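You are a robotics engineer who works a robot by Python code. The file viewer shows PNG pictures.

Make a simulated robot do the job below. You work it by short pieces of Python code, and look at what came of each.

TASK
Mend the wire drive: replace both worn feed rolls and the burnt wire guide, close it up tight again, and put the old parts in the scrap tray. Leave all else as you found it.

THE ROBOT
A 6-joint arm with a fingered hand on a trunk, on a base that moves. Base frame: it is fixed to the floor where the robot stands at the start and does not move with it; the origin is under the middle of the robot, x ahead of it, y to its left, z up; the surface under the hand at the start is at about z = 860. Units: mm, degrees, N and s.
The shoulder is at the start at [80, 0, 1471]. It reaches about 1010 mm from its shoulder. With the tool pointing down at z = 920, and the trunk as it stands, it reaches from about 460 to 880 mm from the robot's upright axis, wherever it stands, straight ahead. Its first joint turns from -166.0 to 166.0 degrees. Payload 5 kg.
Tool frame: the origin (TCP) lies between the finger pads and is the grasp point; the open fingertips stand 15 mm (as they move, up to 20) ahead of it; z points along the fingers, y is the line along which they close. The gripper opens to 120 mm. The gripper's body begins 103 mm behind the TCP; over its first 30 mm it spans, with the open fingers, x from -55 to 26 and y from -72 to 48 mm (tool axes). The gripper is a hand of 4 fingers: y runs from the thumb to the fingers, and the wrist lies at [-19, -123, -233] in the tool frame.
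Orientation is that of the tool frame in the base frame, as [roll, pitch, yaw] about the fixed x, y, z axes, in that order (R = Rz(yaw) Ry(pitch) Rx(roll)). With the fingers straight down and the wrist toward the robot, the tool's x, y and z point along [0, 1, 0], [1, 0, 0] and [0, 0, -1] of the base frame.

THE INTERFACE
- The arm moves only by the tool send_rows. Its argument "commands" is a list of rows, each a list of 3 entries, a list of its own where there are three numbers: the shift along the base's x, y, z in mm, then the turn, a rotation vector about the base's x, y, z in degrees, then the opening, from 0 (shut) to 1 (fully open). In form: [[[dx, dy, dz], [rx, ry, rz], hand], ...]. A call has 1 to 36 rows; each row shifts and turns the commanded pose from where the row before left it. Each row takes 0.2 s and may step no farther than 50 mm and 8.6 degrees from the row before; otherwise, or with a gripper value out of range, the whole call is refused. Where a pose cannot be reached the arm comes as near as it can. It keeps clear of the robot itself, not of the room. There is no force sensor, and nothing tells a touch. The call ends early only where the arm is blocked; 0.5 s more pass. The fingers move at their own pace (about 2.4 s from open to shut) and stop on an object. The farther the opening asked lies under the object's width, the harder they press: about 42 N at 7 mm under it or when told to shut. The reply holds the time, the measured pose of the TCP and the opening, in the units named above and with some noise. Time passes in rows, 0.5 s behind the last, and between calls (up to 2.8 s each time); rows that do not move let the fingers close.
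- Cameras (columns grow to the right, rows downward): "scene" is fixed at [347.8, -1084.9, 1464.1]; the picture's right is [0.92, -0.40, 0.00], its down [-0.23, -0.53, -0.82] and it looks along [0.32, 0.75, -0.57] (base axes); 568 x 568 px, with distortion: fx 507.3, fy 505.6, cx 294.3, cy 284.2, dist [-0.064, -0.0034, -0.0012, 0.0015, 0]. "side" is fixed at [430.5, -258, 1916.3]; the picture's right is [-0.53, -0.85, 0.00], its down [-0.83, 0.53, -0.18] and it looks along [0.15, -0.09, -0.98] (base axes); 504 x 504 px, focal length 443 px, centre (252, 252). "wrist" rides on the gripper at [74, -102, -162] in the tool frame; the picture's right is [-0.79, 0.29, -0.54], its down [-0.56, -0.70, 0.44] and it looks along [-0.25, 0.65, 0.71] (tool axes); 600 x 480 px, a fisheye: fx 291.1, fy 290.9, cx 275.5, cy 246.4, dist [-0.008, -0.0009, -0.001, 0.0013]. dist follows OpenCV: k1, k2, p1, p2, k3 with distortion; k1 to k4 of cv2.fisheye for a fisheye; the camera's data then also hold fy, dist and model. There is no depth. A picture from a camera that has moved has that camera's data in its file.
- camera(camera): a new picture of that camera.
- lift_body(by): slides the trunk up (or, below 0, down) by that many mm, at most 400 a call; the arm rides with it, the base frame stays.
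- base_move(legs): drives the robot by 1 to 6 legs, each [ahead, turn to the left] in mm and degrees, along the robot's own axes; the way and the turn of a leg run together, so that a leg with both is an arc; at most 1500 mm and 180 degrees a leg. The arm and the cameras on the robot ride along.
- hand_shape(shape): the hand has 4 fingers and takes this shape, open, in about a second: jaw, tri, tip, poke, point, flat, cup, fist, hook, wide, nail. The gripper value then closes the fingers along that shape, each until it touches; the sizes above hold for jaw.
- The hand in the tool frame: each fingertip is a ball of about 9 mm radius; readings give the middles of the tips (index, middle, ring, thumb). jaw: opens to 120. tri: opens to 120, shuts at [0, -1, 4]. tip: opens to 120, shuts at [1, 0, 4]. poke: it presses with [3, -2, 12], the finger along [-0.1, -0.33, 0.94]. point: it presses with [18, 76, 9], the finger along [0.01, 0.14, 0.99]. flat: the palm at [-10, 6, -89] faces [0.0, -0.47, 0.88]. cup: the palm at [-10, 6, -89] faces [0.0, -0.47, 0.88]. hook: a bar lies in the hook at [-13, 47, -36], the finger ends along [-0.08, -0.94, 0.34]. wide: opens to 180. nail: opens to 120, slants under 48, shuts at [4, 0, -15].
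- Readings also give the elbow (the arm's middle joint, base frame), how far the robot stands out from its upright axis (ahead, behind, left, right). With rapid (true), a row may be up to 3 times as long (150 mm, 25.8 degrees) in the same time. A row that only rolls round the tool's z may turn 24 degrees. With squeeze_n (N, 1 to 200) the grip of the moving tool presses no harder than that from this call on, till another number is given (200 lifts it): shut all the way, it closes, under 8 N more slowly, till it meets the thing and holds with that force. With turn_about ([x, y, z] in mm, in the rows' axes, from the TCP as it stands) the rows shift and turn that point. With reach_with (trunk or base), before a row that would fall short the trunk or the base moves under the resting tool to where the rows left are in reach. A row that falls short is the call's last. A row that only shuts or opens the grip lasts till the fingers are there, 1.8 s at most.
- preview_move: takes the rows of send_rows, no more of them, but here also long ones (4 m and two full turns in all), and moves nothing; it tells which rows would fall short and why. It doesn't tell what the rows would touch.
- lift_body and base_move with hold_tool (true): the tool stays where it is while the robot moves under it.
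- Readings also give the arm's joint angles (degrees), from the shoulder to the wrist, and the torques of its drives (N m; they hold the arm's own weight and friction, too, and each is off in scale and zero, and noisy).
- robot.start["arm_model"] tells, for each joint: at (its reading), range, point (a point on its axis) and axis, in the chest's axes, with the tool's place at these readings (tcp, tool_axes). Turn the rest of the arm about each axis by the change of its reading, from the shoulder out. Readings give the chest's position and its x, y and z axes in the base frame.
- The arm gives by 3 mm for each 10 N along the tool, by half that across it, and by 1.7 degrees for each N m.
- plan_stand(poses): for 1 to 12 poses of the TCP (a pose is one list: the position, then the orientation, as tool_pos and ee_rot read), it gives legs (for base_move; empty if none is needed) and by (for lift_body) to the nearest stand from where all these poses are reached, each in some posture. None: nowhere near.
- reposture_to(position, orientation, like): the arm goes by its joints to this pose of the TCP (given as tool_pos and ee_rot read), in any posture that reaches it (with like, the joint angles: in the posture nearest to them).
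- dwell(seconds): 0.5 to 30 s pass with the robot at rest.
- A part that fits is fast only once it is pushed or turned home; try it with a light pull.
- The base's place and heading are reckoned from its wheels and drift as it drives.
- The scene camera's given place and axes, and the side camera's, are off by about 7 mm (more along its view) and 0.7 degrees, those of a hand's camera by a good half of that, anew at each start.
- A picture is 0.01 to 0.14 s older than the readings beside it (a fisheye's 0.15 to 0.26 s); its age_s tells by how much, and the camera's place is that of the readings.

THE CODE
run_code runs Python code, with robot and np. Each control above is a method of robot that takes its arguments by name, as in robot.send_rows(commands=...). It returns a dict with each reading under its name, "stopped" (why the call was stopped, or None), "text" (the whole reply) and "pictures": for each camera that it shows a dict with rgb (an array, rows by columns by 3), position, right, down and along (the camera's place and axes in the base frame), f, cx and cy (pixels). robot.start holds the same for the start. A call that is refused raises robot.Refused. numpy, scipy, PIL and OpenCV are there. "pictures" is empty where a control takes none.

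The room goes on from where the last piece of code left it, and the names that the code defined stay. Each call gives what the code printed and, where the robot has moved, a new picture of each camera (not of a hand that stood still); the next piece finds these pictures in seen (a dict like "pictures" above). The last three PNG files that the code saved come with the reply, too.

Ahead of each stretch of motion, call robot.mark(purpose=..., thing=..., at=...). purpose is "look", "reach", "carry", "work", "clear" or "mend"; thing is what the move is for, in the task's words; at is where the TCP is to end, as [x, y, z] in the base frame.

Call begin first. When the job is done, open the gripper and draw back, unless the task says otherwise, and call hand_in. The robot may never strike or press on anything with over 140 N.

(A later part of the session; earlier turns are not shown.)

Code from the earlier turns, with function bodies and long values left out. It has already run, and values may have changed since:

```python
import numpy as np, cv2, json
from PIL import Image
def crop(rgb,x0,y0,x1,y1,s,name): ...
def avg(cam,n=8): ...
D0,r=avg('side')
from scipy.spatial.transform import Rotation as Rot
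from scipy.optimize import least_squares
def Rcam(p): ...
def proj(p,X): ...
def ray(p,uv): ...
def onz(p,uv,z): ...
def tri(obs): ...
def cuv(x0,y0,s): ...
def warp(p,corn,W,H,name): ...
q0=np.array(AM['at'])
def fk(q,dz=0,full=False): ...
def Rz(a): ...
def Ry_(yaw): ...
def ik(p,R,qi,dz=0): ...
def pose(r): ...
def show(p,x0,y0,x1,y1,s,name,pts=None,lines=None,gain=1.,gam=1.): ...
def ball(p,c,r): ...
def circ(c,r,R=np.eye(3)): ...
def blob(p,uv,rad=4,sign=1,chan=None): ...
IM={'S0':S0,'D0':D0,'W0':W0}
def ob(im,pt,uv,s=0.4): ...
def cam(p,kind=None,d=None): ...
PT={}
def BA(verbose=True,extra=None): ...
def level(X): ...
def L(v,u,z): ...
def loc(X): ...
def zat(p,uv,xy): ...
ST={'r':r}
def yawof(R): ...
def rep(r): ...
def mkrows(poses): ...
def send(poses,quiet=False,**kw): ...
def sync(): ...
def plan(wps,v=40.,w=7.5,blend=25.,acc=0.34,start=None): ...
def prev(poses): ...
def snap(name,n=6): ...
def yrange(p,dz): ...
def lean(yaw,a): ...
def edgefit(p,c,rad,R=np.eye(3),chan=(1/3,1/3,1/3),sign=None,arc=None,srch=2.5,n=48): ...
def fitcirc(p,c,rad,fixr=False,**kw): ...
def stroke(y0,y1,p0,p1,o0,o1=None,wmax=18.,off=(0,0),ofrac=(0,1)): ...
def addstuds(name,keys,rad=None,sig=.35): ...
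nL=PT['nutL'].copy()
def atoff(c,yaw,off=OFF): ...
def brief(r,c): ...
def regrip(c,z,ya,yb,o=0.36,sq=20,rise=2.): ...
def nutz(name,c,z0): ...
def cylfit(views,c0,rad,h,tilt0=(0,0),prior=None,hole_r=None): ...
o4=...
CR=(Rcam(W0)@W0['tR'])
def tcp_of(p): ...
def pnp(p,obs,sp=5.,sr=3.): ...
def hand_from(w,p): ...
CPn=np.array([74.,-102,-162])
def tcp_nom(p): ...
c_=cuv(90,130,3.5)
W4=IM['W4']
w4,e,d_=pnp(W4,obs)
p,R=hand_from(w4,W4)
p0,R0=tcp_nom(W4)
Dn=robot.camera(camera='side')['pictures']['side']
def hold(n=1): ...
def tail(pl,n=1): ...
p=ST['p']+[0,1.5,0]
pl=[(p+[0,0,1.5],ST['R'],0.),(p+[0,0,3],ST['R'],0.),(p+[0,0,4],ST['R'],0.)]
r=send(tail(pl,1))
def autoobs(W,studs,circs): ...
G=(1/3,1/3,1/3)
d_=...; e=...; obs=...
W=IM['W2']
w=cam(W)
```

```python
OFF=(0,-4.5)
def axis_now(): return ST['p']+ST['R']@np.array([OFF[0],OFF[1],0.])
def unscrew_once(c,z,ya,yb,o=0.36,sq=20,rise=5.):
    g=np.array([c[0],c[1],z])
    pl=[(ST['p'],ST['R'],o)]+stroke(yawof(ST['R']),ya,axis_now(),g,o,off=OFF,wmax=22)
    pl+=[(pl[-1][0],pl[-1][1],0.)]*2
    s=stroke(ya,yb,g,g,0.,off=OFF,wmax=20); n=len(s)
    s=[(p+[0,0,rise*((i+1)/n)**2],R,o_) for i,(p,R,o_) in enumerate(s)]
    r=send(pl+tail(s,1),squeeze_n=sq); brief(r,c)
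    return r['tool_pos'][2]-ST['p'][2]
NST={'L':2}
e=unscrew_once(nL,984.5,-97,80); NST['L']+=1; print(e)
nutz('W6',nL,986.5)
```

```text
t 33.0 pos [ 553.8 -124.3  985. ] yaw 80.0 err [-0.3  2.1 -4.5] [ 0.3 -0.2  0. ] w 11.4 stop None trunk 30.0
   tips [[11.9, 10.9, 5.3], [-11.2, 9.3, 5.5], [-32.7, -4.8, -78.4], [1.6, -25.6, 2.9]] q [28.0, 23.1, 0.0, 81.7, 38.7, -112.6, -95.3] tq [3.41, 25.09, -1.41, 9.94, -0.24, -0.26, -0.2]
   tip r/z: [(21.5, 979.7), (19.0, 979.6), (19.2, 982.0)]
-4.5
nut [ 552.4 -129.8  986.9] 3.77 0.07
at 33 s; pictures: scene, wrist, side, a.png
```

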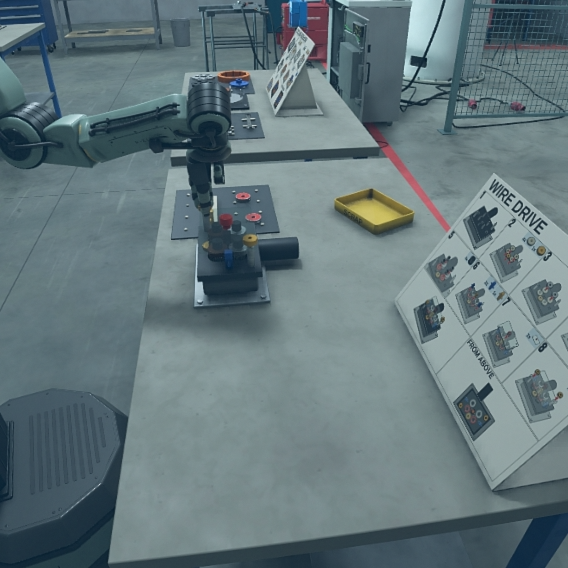

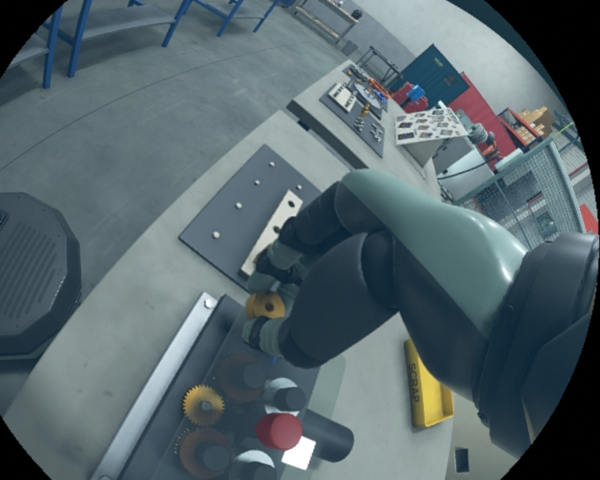

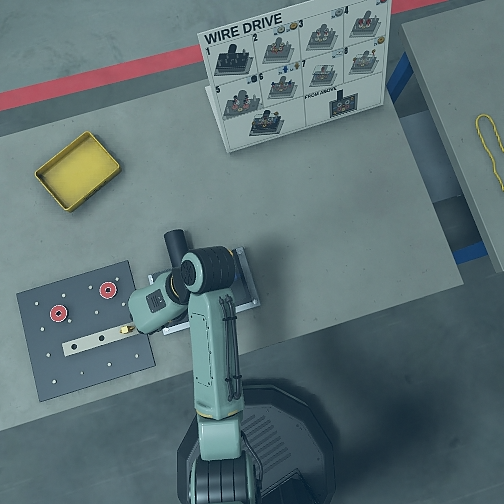

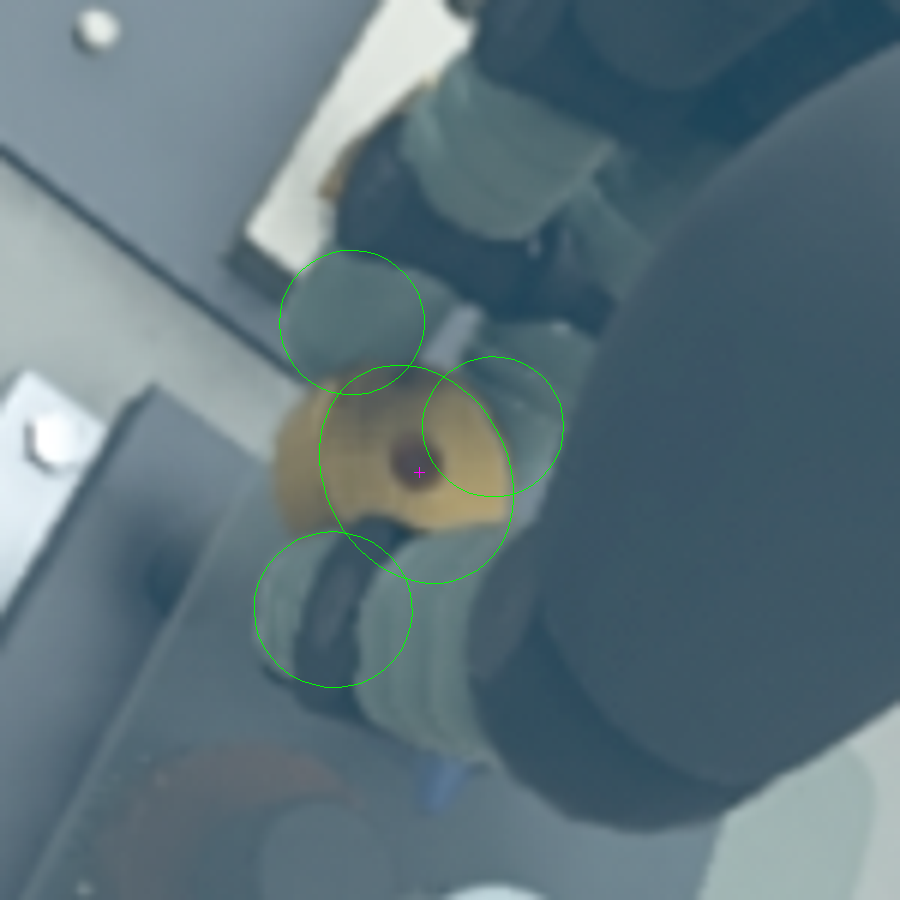

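```python
def nuttop(name,c,z0,studs=(),circs=()):
    W=snap(name,4); w=cam(W)
    cc,rad,e,n=fitcirc(w,[c[0],c[1],z0],3.6,srch=2.5,n=24); X=zat(w,proj(w,cc)[0],c); print('   nut top',X,round(rad,2),'tcp',tcp_nom(W)[0].round(1),'cmd',ST['p'].round(1)); return X
OFF=(0,-5.5)
for i in range(2):
    e=unscrew_once(nL,985+.5*i,-97,80); NST['L']+=1; nuttop('Wx',nL,987)
    if e>-1.5: break
print(NST); nutz('Wx',nL,987.5)
```

```text
Traceback (most recent call last):
  File "code30", line 7, in <module>
    e=unscrew_once(nL,985+.5*i,-97,80); NST['L']+=1; nuttop('Wx',nL,987)
  File "code29", line 10, in unscrew_once
    r=send(pl+tail(s,1),squeeze_n=sq); brief(r,c)
  File "code11", line 17, in send
    r=robot.send_rows(commands=mkrows(poses),**kw)
Refused: row 21 steps farther than a row can; nothing moved
at 33 s; pictures: scene, wrist, side
```

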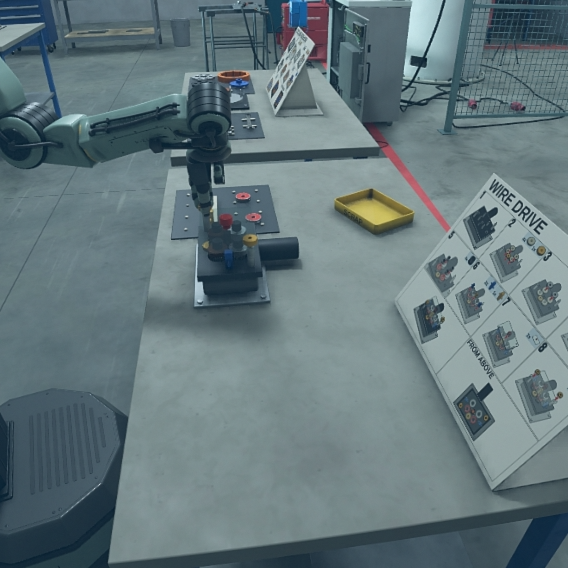

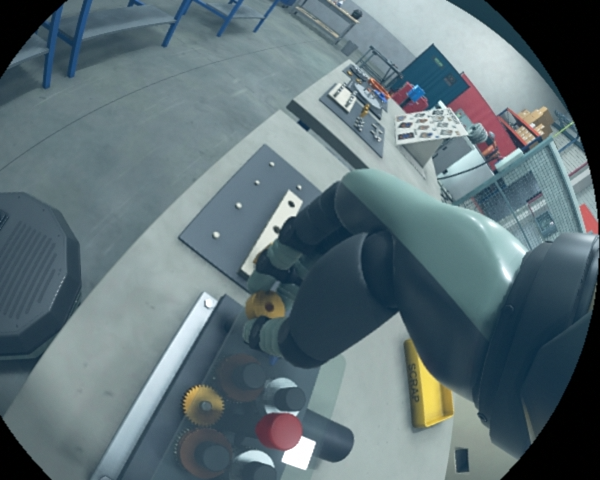

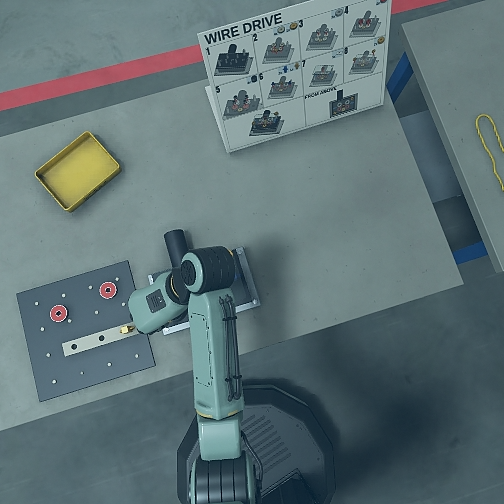

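```python
def stroke2(y0,y1,p0,p1,o,off,rise=0.,wmax=22.,pw=2):
    while True:
        s=stroke(y0,y1,p0,p1,o,off=off,wmax=wmax); n=len(s)
        s=[(p+[0,0,rise*((i+1)/n)**pw],R,o_) for i,(p,R,o_) in enumerate(s)]
        P_=np.array([atoff(p0,y0,off)]+[x[0] for x in s])
        if np.linalg.norm(np.diff(P_,axis=0),axis=1).max()<1.9 or wmax<8.5: return s
        wmax-=1
def unscrew_once(c,z,ya,yb,o=0.36,sq=20,rise=4.5):
    g=np.array([c[0],c[1],z])
    pl=[(ST['p'],ST['R'],o)]+stroke2(yawof(ST['R']),ya,axis_now(),g,o,OFF)
    pl+=[(pl[-1][0],pl[-1][1],0.)]
    s=stroke2(ya,yb,g,g,0.,OFF,rise,20)
    r=send(pl+tail(s,1),squeeze_n=sq); brief(r,c)
    return r['tool_pos'][2]-ST['p'][2]
OFF=(0,-5.)
for i in range(2):
    e=unscrew_once(nL,985+.5*i,-97,80); NST['L']+=1; nuttop('Wx',nL,987)
    if e>-1.5: break
print(NST); nutz('Wx',nL,987.5)
```

```text
t 42.1 pos [ 553.2 -123.3  985.8] yaw 79.8 err [-1.   2.6 -3.7] [ 0.5  0.2 -0.2] w 10.9 stop None trunk 30.0
   tips [[12.2, 9.7, 5.2], [-12.3, 9.0, 5.3], [-32.7, -4.8, -78.4], [0.2, -25.4, 2.8]] q [28.0, 23.1, 0.0, 81.8, 38.8, -112.7, -94.8] tq [3.37, 27.7, -0.73, 11.68, 0.48, 0.44, -0.32]
   tip r/z: [(21.9, 980.7), (19.6, 980.5), (18.1, 982.8)]
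   nut top [ 552.3 -129.8  986.5] 3.93 tcp [ 553.1 -124.4  987.5] cmd [ 554.2 -125.9  989.5]
t 50.6 pos [ 552.2 -124.5  986.5] yaw 79.9 err [-2.   1.4 -3.5] [ 0.3 -0.4 -0.1] w 13.4 stop None trunk 30.0
   tips [[12.2, 9.7, 5.2], [-12.1, 12.4, 4.7], [-32.8, -4.3, -76.8], [1.6, -24.4, 2.3]] q [28.1, 22.6, 0.0, 82.6, 38.8, -112.7, -95.0] tq [2.11, 28.14, -2.09, 11.27, 0.57, 0.67, -0.27]
   tip r/z: [(21.3, 981.3), (20.9, 982.0), (18.8, 984.0)]
   nut top [ 552.3 -129.7  987.2] 3.85 tcp [ 552.1 -123.6  986.8] cmd [ 554.2 -125.9  990. ]
{'L': 5}
nut [ 552.4 -129.8  987.1] 3.82 0.08
at 51 s; pictures: scene, wrist, side, a.png
```

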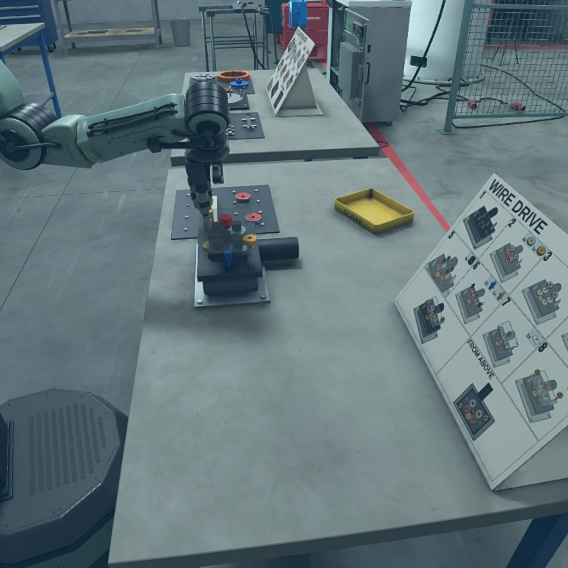

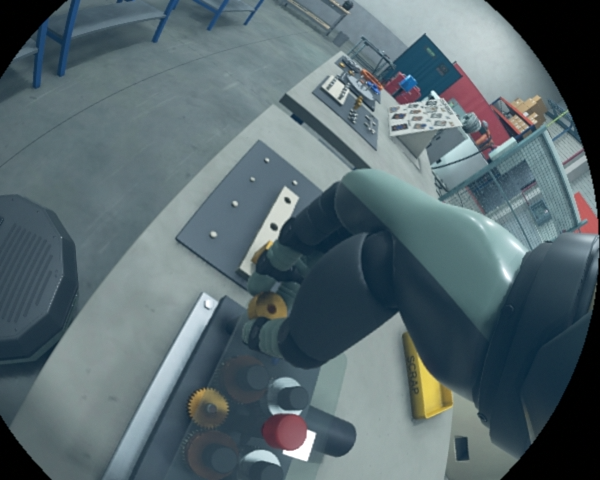

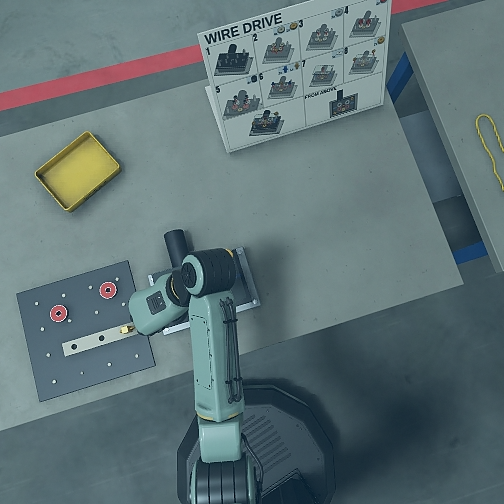

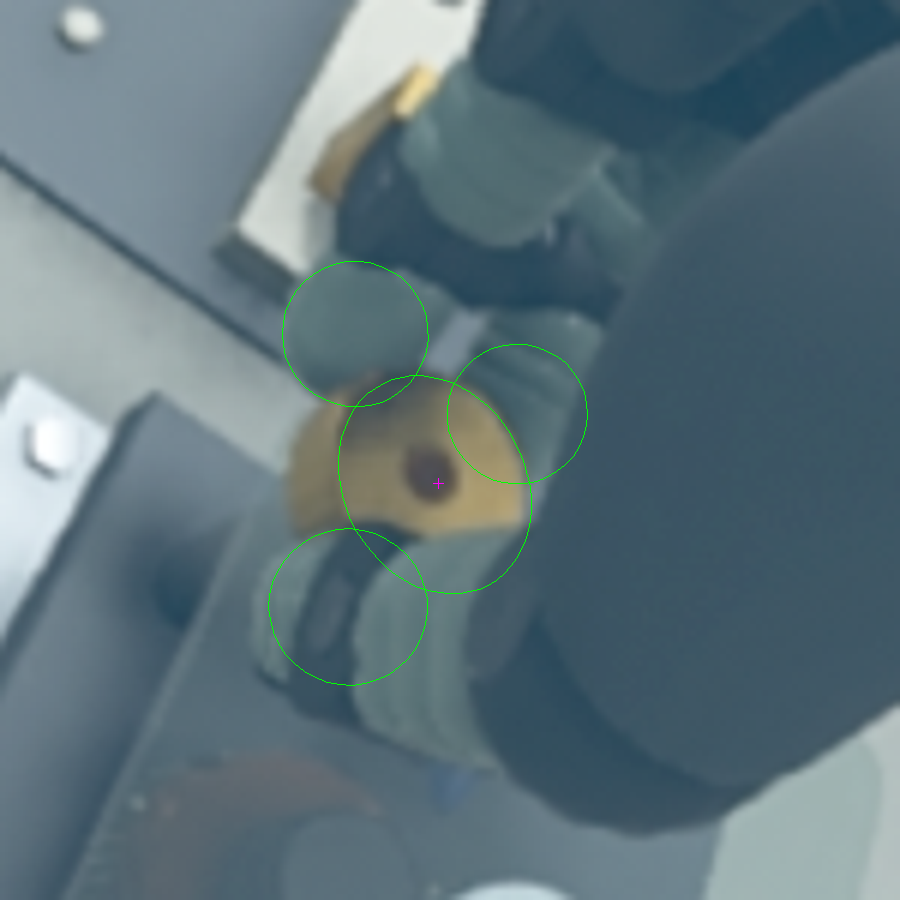

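```python
OFF=(0,-6.)
for i in range(2):
    e=unscrew_once(nL,986+.5*i,-97,80,rise=5); NST['L']+=1; X=nuttop('Wx',nL,988)
    if e>-1.8: break
print(NST); nutz('Wx',nL,X[2])
```

```text
t 59.6 pos [ 554.9 -123.2  986.4] yaw 80.1 err [ 0.5  1.7 -4.6] [ 0.2 -0.6  0.1] w 11.6 stop None trunk 30.0
   tips [[12.8, 11.4, 5.6], [-10.8, 8.8, 3.6], [-33.1, -4.5, -77.5], [0.4, -26.3, 3.3]] q [27.9, 22.8, 0.0, 82.6, 38.7, -112.6, -95.2] tq [1.74, 26.83, -1.23, 11.14, 0.97, -0.03, -0.15]
   tip r/z: [(22.9, 980.7), (19.9, 983.0), (18.5, 983.0)]
   nut top [ 552.6 -130.   988.8] 3.81 tcp [ 555.2 -122.5  987.3] cmd [ 554.4 -124.9  991. ]
t 68.6 pos [ 554.6 -123.3  987.8] yaw 80.2 err [ 0.2  1.6 -3.7] [ 0.1 -0.3  0.2] w 10.4 stop None trunk 30.0
   tips [[13.7, 7.2, 4.9], [-11.9, 8.7, 5.1], [-33.1, -4.5, -77.5], [0.4, -26.3, 3.3]] q [27.8, 22.8, 0.0, 82.5, 38.7, -112.7, -95.0] tq [2.15, 27.74, -1.45, 11.15, 0.92, 0.1, -0.17]
   tip r/z: [(20.2, 982.9), (20.2, 982.8), (18.7, 984.4)]
   nut top [ 552.3 -129.8  989.3] 3.88 tcp [ 554.5 -122.2  987. ] cmd [ 554.4 -124.9  991.5]
{'L': 7}
nut [ 552.3 -129.7  989.3] 3.85 0.1
at 69 s; pictures: scene, wrist, side, a.png
```

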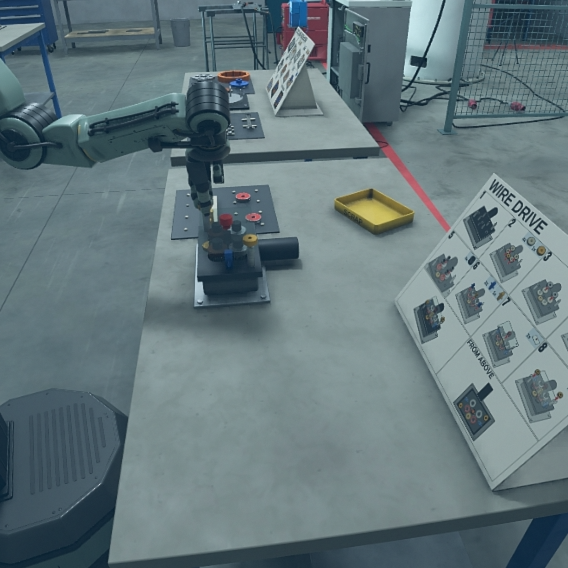

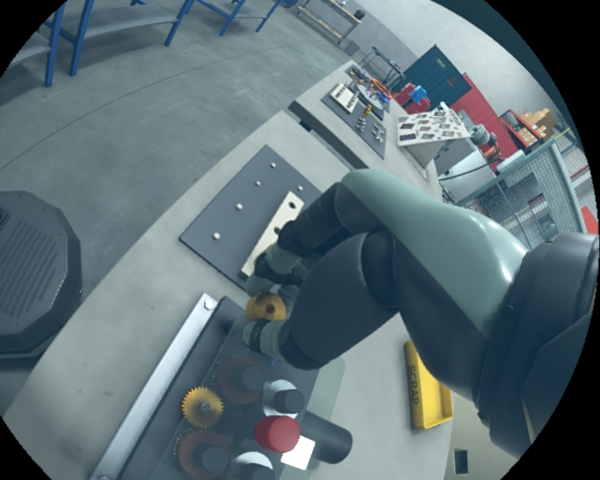

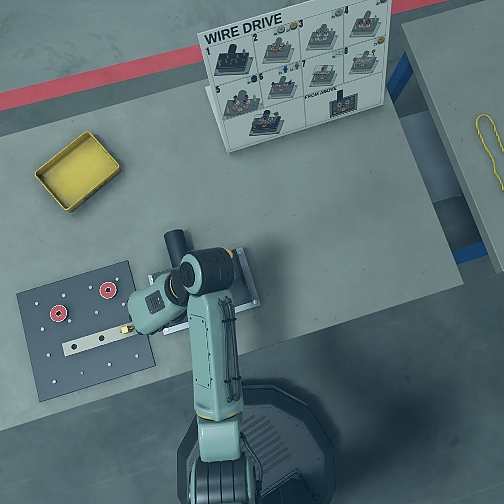

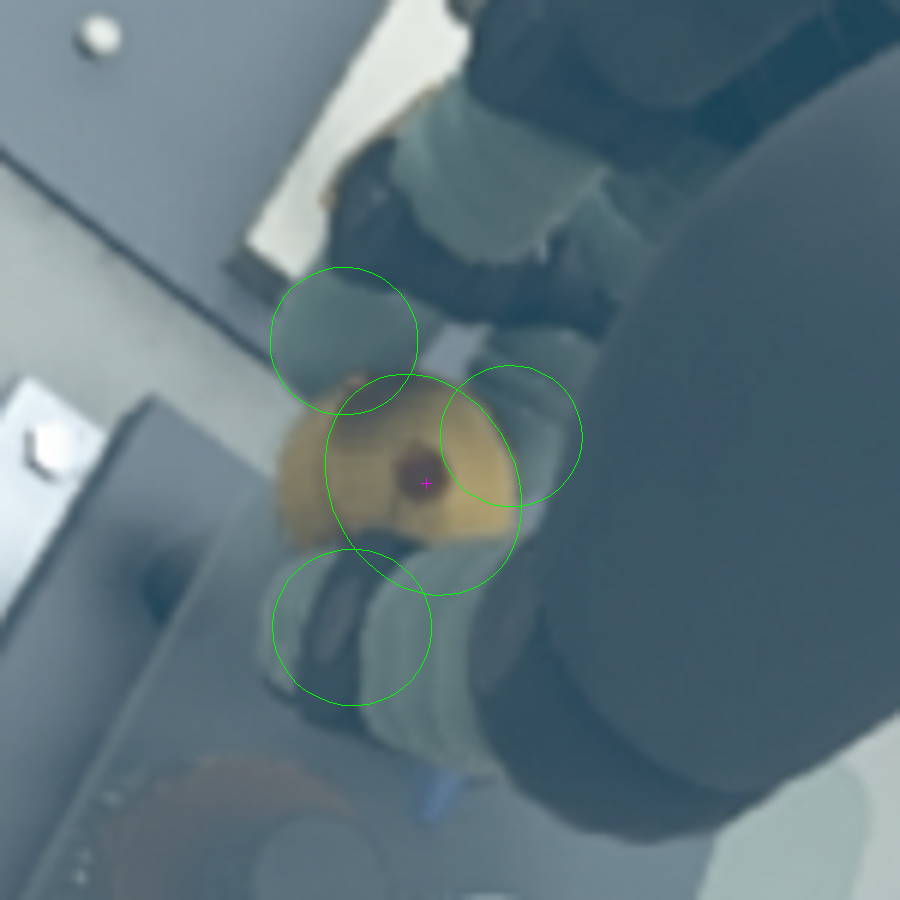

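```python
for i in range(3):
    e=unscrew_once(nL,X[2]-1.2,-97,80,rise=5); NST['L']+=1; X=nuttop('Wx',nL,X[2]+(.7 if e<-1.8 else 5))
    if e>-1.8: break
print(NST); nutz('Wx',nL,X[2])
```

```text
t 77.7 pos [ 553.5 -123.3  989.8] yaw 80.1 err [-0.9  1.6 -3.3] [ 0.1 -0.3  0.1] w 10.9 stop None trunk 30.0
   tips [[10.8, 8.5, 6.3], [-11.9, 8.7, 5.1], [-32.6, -4.9, -77.2], [0.4, -26.3, 3.3]] q [27.9, 22.7, 0.0, 82.9, 38.8, -112.9, -94.8] tq [1.91, 27.14, -1.23, 11.78, 1.03, 0.45, -0.3]
   tip r/z: [(19.9, 983.5), (19.4, 984.8), (18.9, 986.4)]
   nut top [ 552.  -129.4  989.6] 3.93 tcp [ 553.5 -122.4  989. ] cmd [ 554.4 -124.9  993.1]
t 87.0 pos [ 554.4 -124.8  992.3] yaw 80.3 err [ 0.   0.1 -1.1] [ 0.  -0.3  0.3] w 10.2 stop None trunk 30.0
   tips [[12.4, 8.9, 4.6], [-11.0, 10.3, 5.4], [-33.4, -5.5, -78.3], [-1.4, -26.5, 3.3]] q [27.9, 23.0, 0.0, 82.9, 38.8, -113.3, -94.7] tq [1.92, 25.05, -1.46, 9.8, 0.28, -0.21, -0.12]
   tip r/z: [(19.4, 987.7), (19.8, 987.0), (20.4, 989.0)]
   nut top [ 552.  -129.5  992.9] 3.73 tcp [ 553.8 -122.6  992. ] cmd [ 554.4 -124.9  993.4]
{'L': 9}
nut [ 552.  -129.5  992.9] 3.77 0.07
at 87 s; pictures: scene, wrist, side, a.png
```

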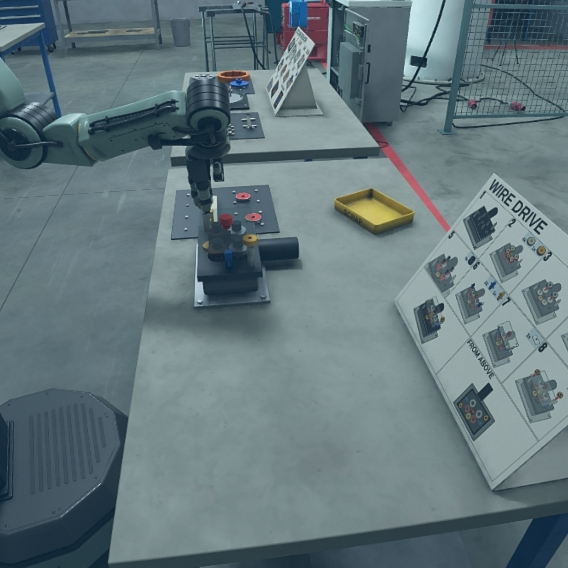

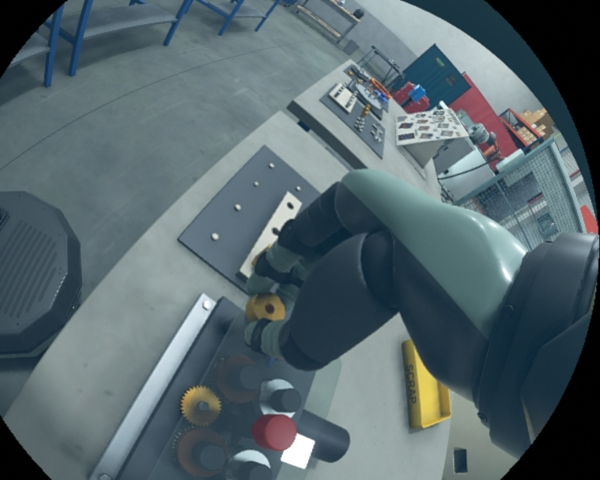

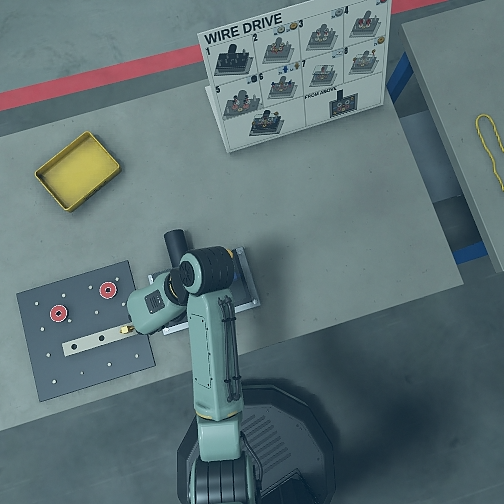

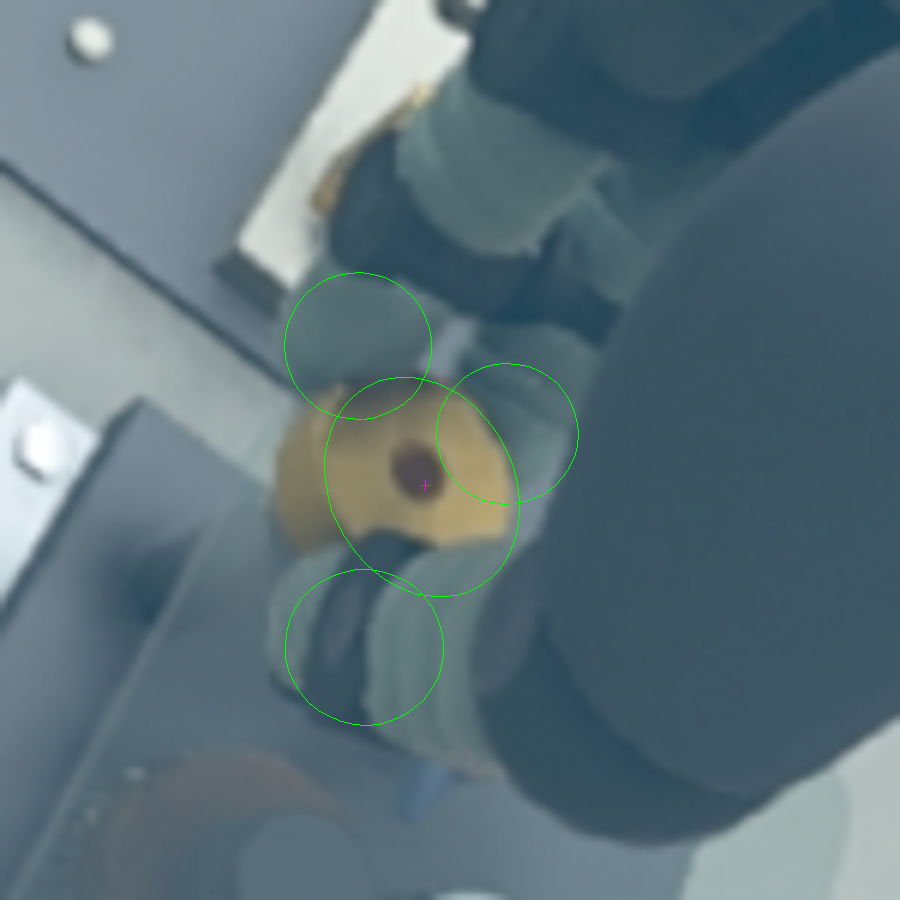

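```python
C0=np.mean([PT[k] for k in['capFR','capFL','capPR','capPL']],0); print(C0)
pkL=L(135,92,873.); pkR=L(122,-100,873.); pkC=L(0,-218,880)
for p in(pkL,pkR,pkC): print(p.round(),yrange(p,60))
robot.mark(purpose='carry',thing='left thumb nut, to be laid by on the table',at=list(pkL))
p=ST['p']; OFF=(0,-7.)
a=atoff(pkL,-20)
pl=plan([(p+[0,0,10],78,0,10),(p+[10,0,32],55,0,20),(a+[-15,0,125],5,0),(a+[0,0,30],-20,0)],blend=30,w=8.2); print(len(pl))
rr=prev(pl)
if 'short' not in rr['text']:
    r=send(tail(pl)); W=snap('W7'); w=cam(W)
    S1,_=avg('scene',3); s=cam(S1); tp_,tR_=tcp_nom(W); c=tp_+tR_@np.array([0,-7,-1.])
    show(w,200,230,350,380,6,'a.png',[c],[circ(c,13.5),circ(c-[0,0,10],13.5)],gam=.7)
    u,v=proj(s,c)[0].astype(int); show(s,u-30,v-35,u+30,v+25,15,'b.png',[c],[circ(c,13.5),circ(c-[0,0,10],13.5)],gam=.7)
    show(s,185,190,245,250,15,'c.png',[[nL[0],nL[1],z] for z in(960,965,970,975,980)],None,gam=.6)
```

```text
[ 575.53668624 -213.5297323   960.05682587]
[ 730. -160.  873.] [-80, 35]
[ 667. -342.  873.] [-95, 15]
[ 519. -424.  880.] [-140, 35]
16
every row is in reach
fingertips at the last pose, as now bent (base frame): [[744.0, -152.0, 898.0], [737.0, -175.0, 897.0], [715.0, -190.0, 981.0], [706.0, -153.0, 900.0]]
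t 90.7 pos [ 729.4 -161.6  902.6] yaw -19.7 err [-2.2 -1.3 -0.4] [ 0.1 -0.   0.3] w 10.1 stop None trunk 30.0
   tips [[11.8, 8.0, 5.1], [-11.9, 7.3, 4.8], [-33.4, -5.5, -78.3], [-0.5, -28.7, 3.9]] q [14.8, 24.8, 0.0, 65.1, -3.6, -53.1, 6.1] tq [0.28, 25.36, -1.61, 11.44, 0.09, 1.57, -0.08]
at 91 s; pictures: scene, wrist, side, a.png, b.png, c.png
```

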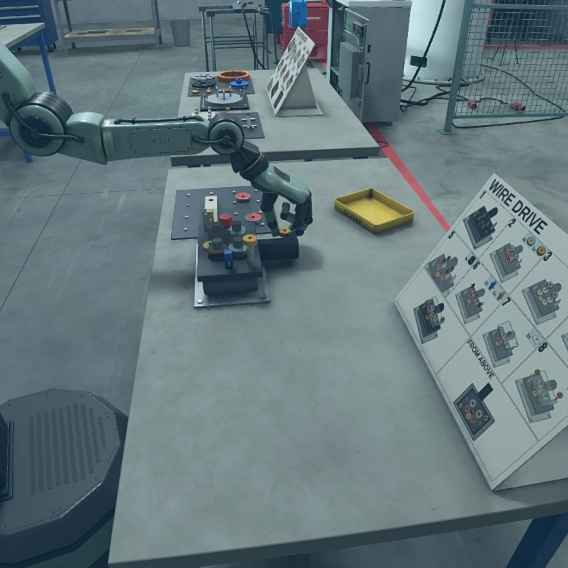

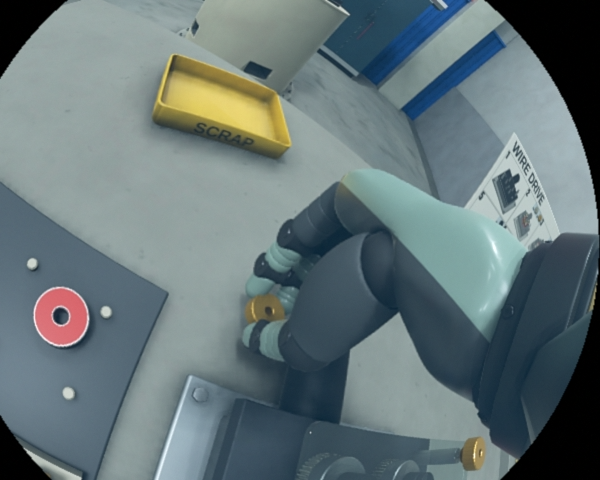

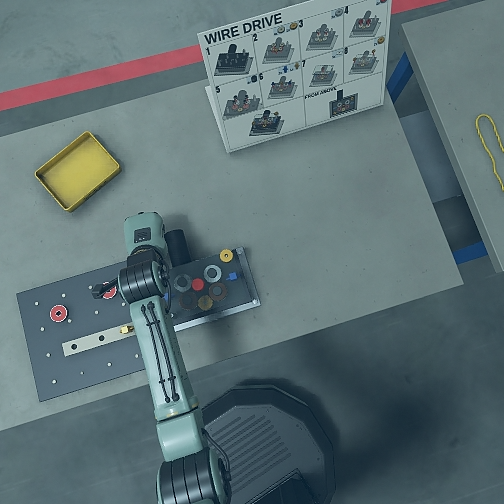

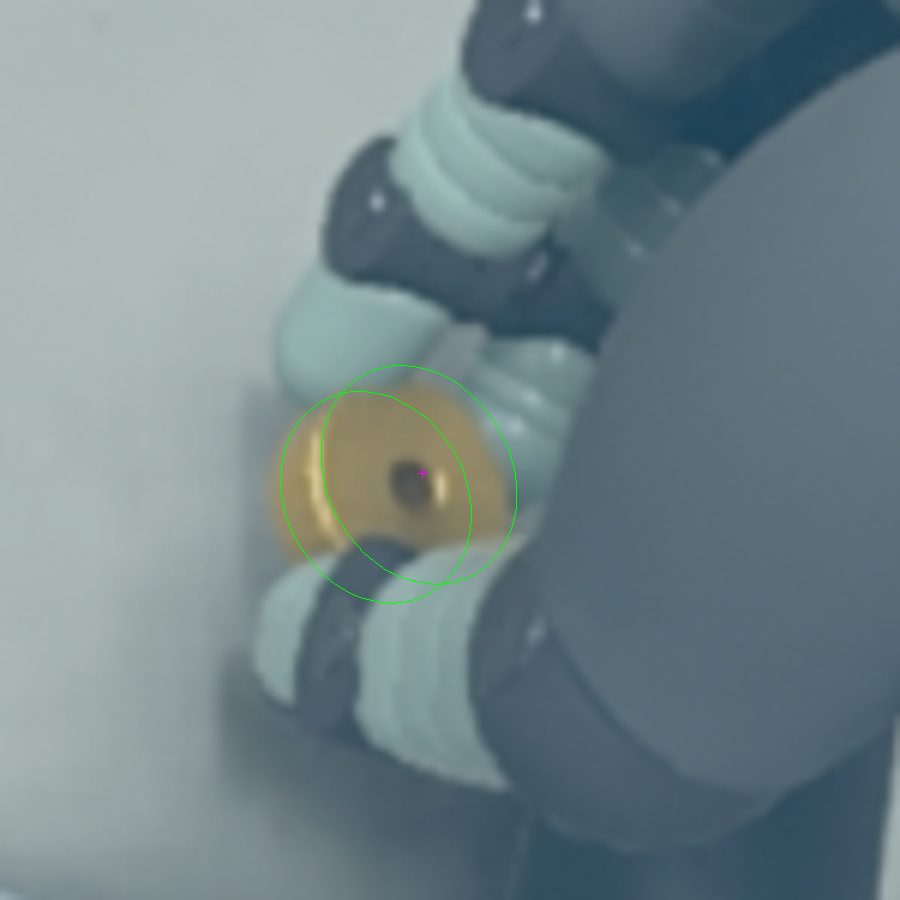

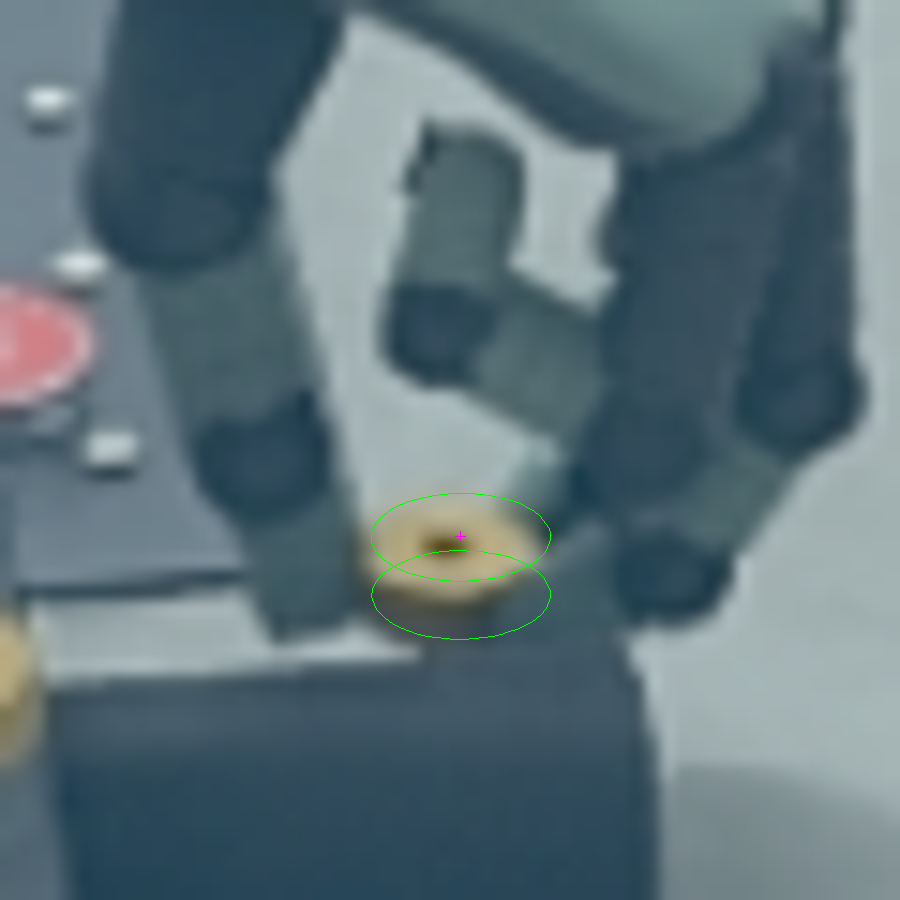

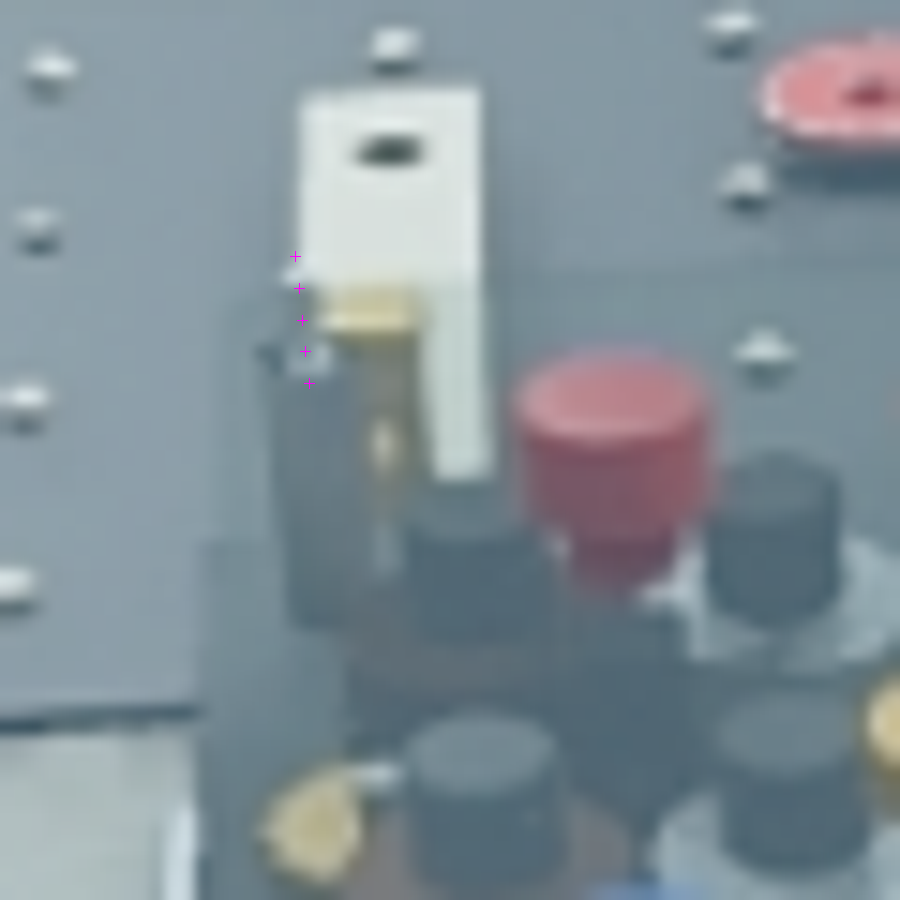

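```python
OFF=(0,-7.); a=atoff(pkL,-20); a[2]=873.5
pl=plan([(a,-20,0)],v=14); pl+=[(a,pl[-1][1],0.33)]
r=send(pl); W=snap('W8'); print(tcp_nom(W)[0].round(1))
w=cam(W); show(w,200,230,350,380,6,'a.png',[pkL+[0,0,1]],[circ(pkL+[0,0,1],13.5)],gam=.7)
nR=PT['nutR'].copy()
for dz in (60,): print(yrange(nR,dz),yrange(nR+[0,0,8],dz),yrange(nR+[0,0,35],dz))
```

```text
t 93.4 pos [ 729.  -160.8  875.8] yaw -19.6 err [-2.6 -0.5  2.3] [0.1 0.1 0.4] w 44.6 stop None trunk 30.0
   tips [[11.2, 31.6, 5.3], [-12.4, 28.7, 5.2], [-32.9, -8.8, -64.0], [-0.4, -32.8, 2.3]] q [14.7, 25.7, 0.0, 58.9, -3.9, -48.0, 6.6] tq [-0.1, 23.79, -1.18, 9.51, 0.06, 1.17, -0.18]
[ 732.2 -161.6  875.1]
[-165, 90] [-170, 90] [-135, 100]
at 93 s; pictures: scene, wrist, side, a.png
```

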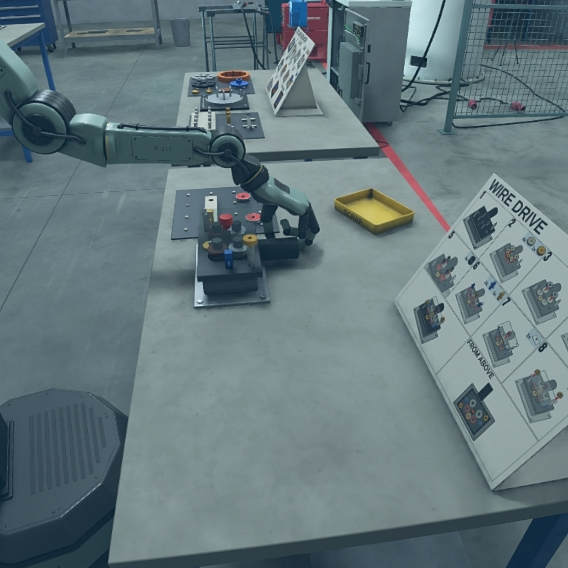

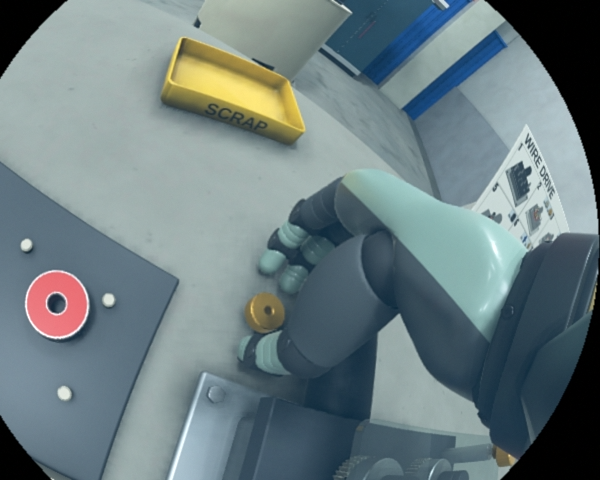

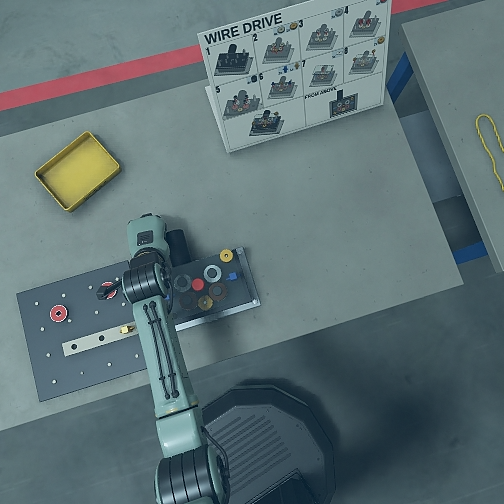

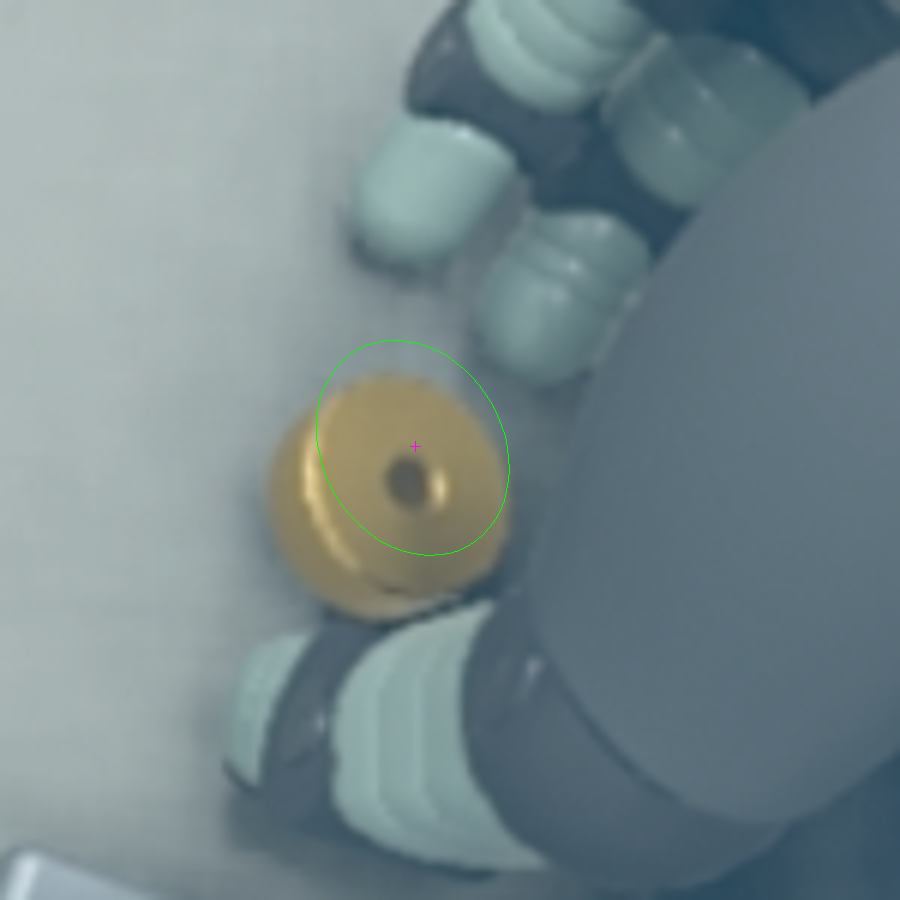

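```python
def atoff(c,yaw,off=None):
    off=OFF if off is None else off
    return np.array(c,float)-Ry_(yaw)@np.array([off[0],off[1],0.])
W=IM['W8']; obs=autoobs(W,['s20','s30','s31'],[('new1',18.3,(1,-.5,-.5))])
w,e,d_=pnp(W,obs,1.5,.3); print(e,d_.round(2),hand_from(w,W)[0].round(1))
c,rad,e2,n=fitcirc(w,[725,-158,875.],3.6,srch=2.5,n=24); print(c,rad,e2); print(onz(w,cuv(200,230,6)(414,482),875))
PARK={'nutL':onz(w,cuv(200,230,6)(414,482),875)}
q=q0.copy()
for yaw in list(range(0,-171,-10)):
    q,e=ik(atoff(nR,yaw,(0,-6.5)),Ry_(yaw),q,60)
    if yaw<-110: print(yaw,q.round(),round(e,1),fk(q,60,True)[2][2].round())
q=q0.copy()
for yaw in list(range(0,101,10)):
    q,e=ik(atoff(nR,yaw,(0,-6.5)),Ry_(yaw),q,60)
    if yaw>50: print(yaw,q.round(),round(e,1),fk(q,60,True)[2][2].round())
```

```text
new1 [0.94 0.39 0.  ] 18.38 0.05 48
0.09663607646956315 [ 0.2   0.76 -0.05 -0.02  0.07  0.09] [ 731.6 -161.8  874.8]
[ 723.83908443 -158.0682909   875.        ] 3.1750780210515845 0.07319491093545837
[ 724.05605207 -158.88492464  875.        ]
-120 [  18.   32.    0.   66.  -37. -104.   94.] 0.0 [ 315.  -78. 1206.]
-130 [  19.   36.    0.   60.  -36. -107.  104.] 0.0 [ 334.  -85. 1223.]
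-140 [  19.   39.    0.   53.  -33. -110.  114.] 0.0 [ 353.  -95. 1242.]
-150 [  20.   44.    0.   45.  -30. -112.  125.] 0.0 [ 371. -106. 1264.]
-160 [  21.   49.    0.   35.  -25. -111.  135.] 0.0 [ 389. -119. 1292.]
-170 [  22.   56.    0.   20.  -20. -108.  147.] 0.0 [ 413. -136. 1337.]
60 [ 41.  39.   0.  54.  37. -99. -97.] 0.0 [ 297. -185. 1239.]
70 [  40.   43.    0.   46.   35. -101. -107.] 0.0 [ 316. -196. 1261.]
80 [  39.   48.    0.   37.   33. -102. -117.] 0.0 [ 336. -205. 1288.]
90 [  38.   55.    0.   23.   29. -101. -128.] 0.0 [ 361. -216. 1327.]
100 [  36.   60.    0.   12.   25.  -99. -138.] 4.9 [ 380. -220. 1362.]
at 93 s; pictures: none, as the robot has not moved
```

```python
OFF=(0,-6.); gR=np.array([nR[0],nR[1],984.5])
robot.mark(purpose='reach',thing='right thumb nut of the cover',at=list(gR))
p=ST['p']
pl=plan([(p+[0,0,75],-24,.36),(L(75,-40,1018),-70,.38),(atoff(gR,-100)+[0,0,28],-100,.38),(atoff(gR,-118),-118,.38,14)],blend=40,w=8.3)
pl+=stroke2(-118,-158,gR,gR,.36,OFF); print(len(pl))
rr=prev(pl)
if 'short' not in rr['text']:
    r=send(tail(pl)); W=snap('W9'); w=cam(W); tp_,tR_=tcp_nom(W); print(tp_.round(1)); tips=tp_+W['tips']@tR_.T
    show(w,200,230,350,380,6,'a.png',[nR],[circ(nR,13.5)]+[ball(w,t,9) for t in tips],gam=.7)
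```

```text
21
every row is in reach
fingertips at the last pose, as now bent (base frame): [[567.0, -322.0, 979.0], [561.0, -300.0, 979.0], [588.0, -266.0, 1049.0], [623.0, -288.0, 981.0]]
t 98.5 pos [ 591.5 -303.5  983.5] yaw -157.8 err [-0.9 -4.5 -1. ] [-0.2  0.   0.2] w 45.1 stop None trunk 30.0
   tips [[10.5, 31.3, 5.6], [-11.1, 34.0, 5.2], [-31.9, -7.9, -65.8], [-0.3, -32.1, 3.0]] q [20.9, 47.4, 0.0, 38.0, -26.7, -112.0, 132.7] tq [-3.5, 30.35, -1.61, 8.15, 0.73, -1.72, -0.26]
[ 591.9 -303.5  983.6]
at 98 s; pictures: scene, wrist, side, a.png
```

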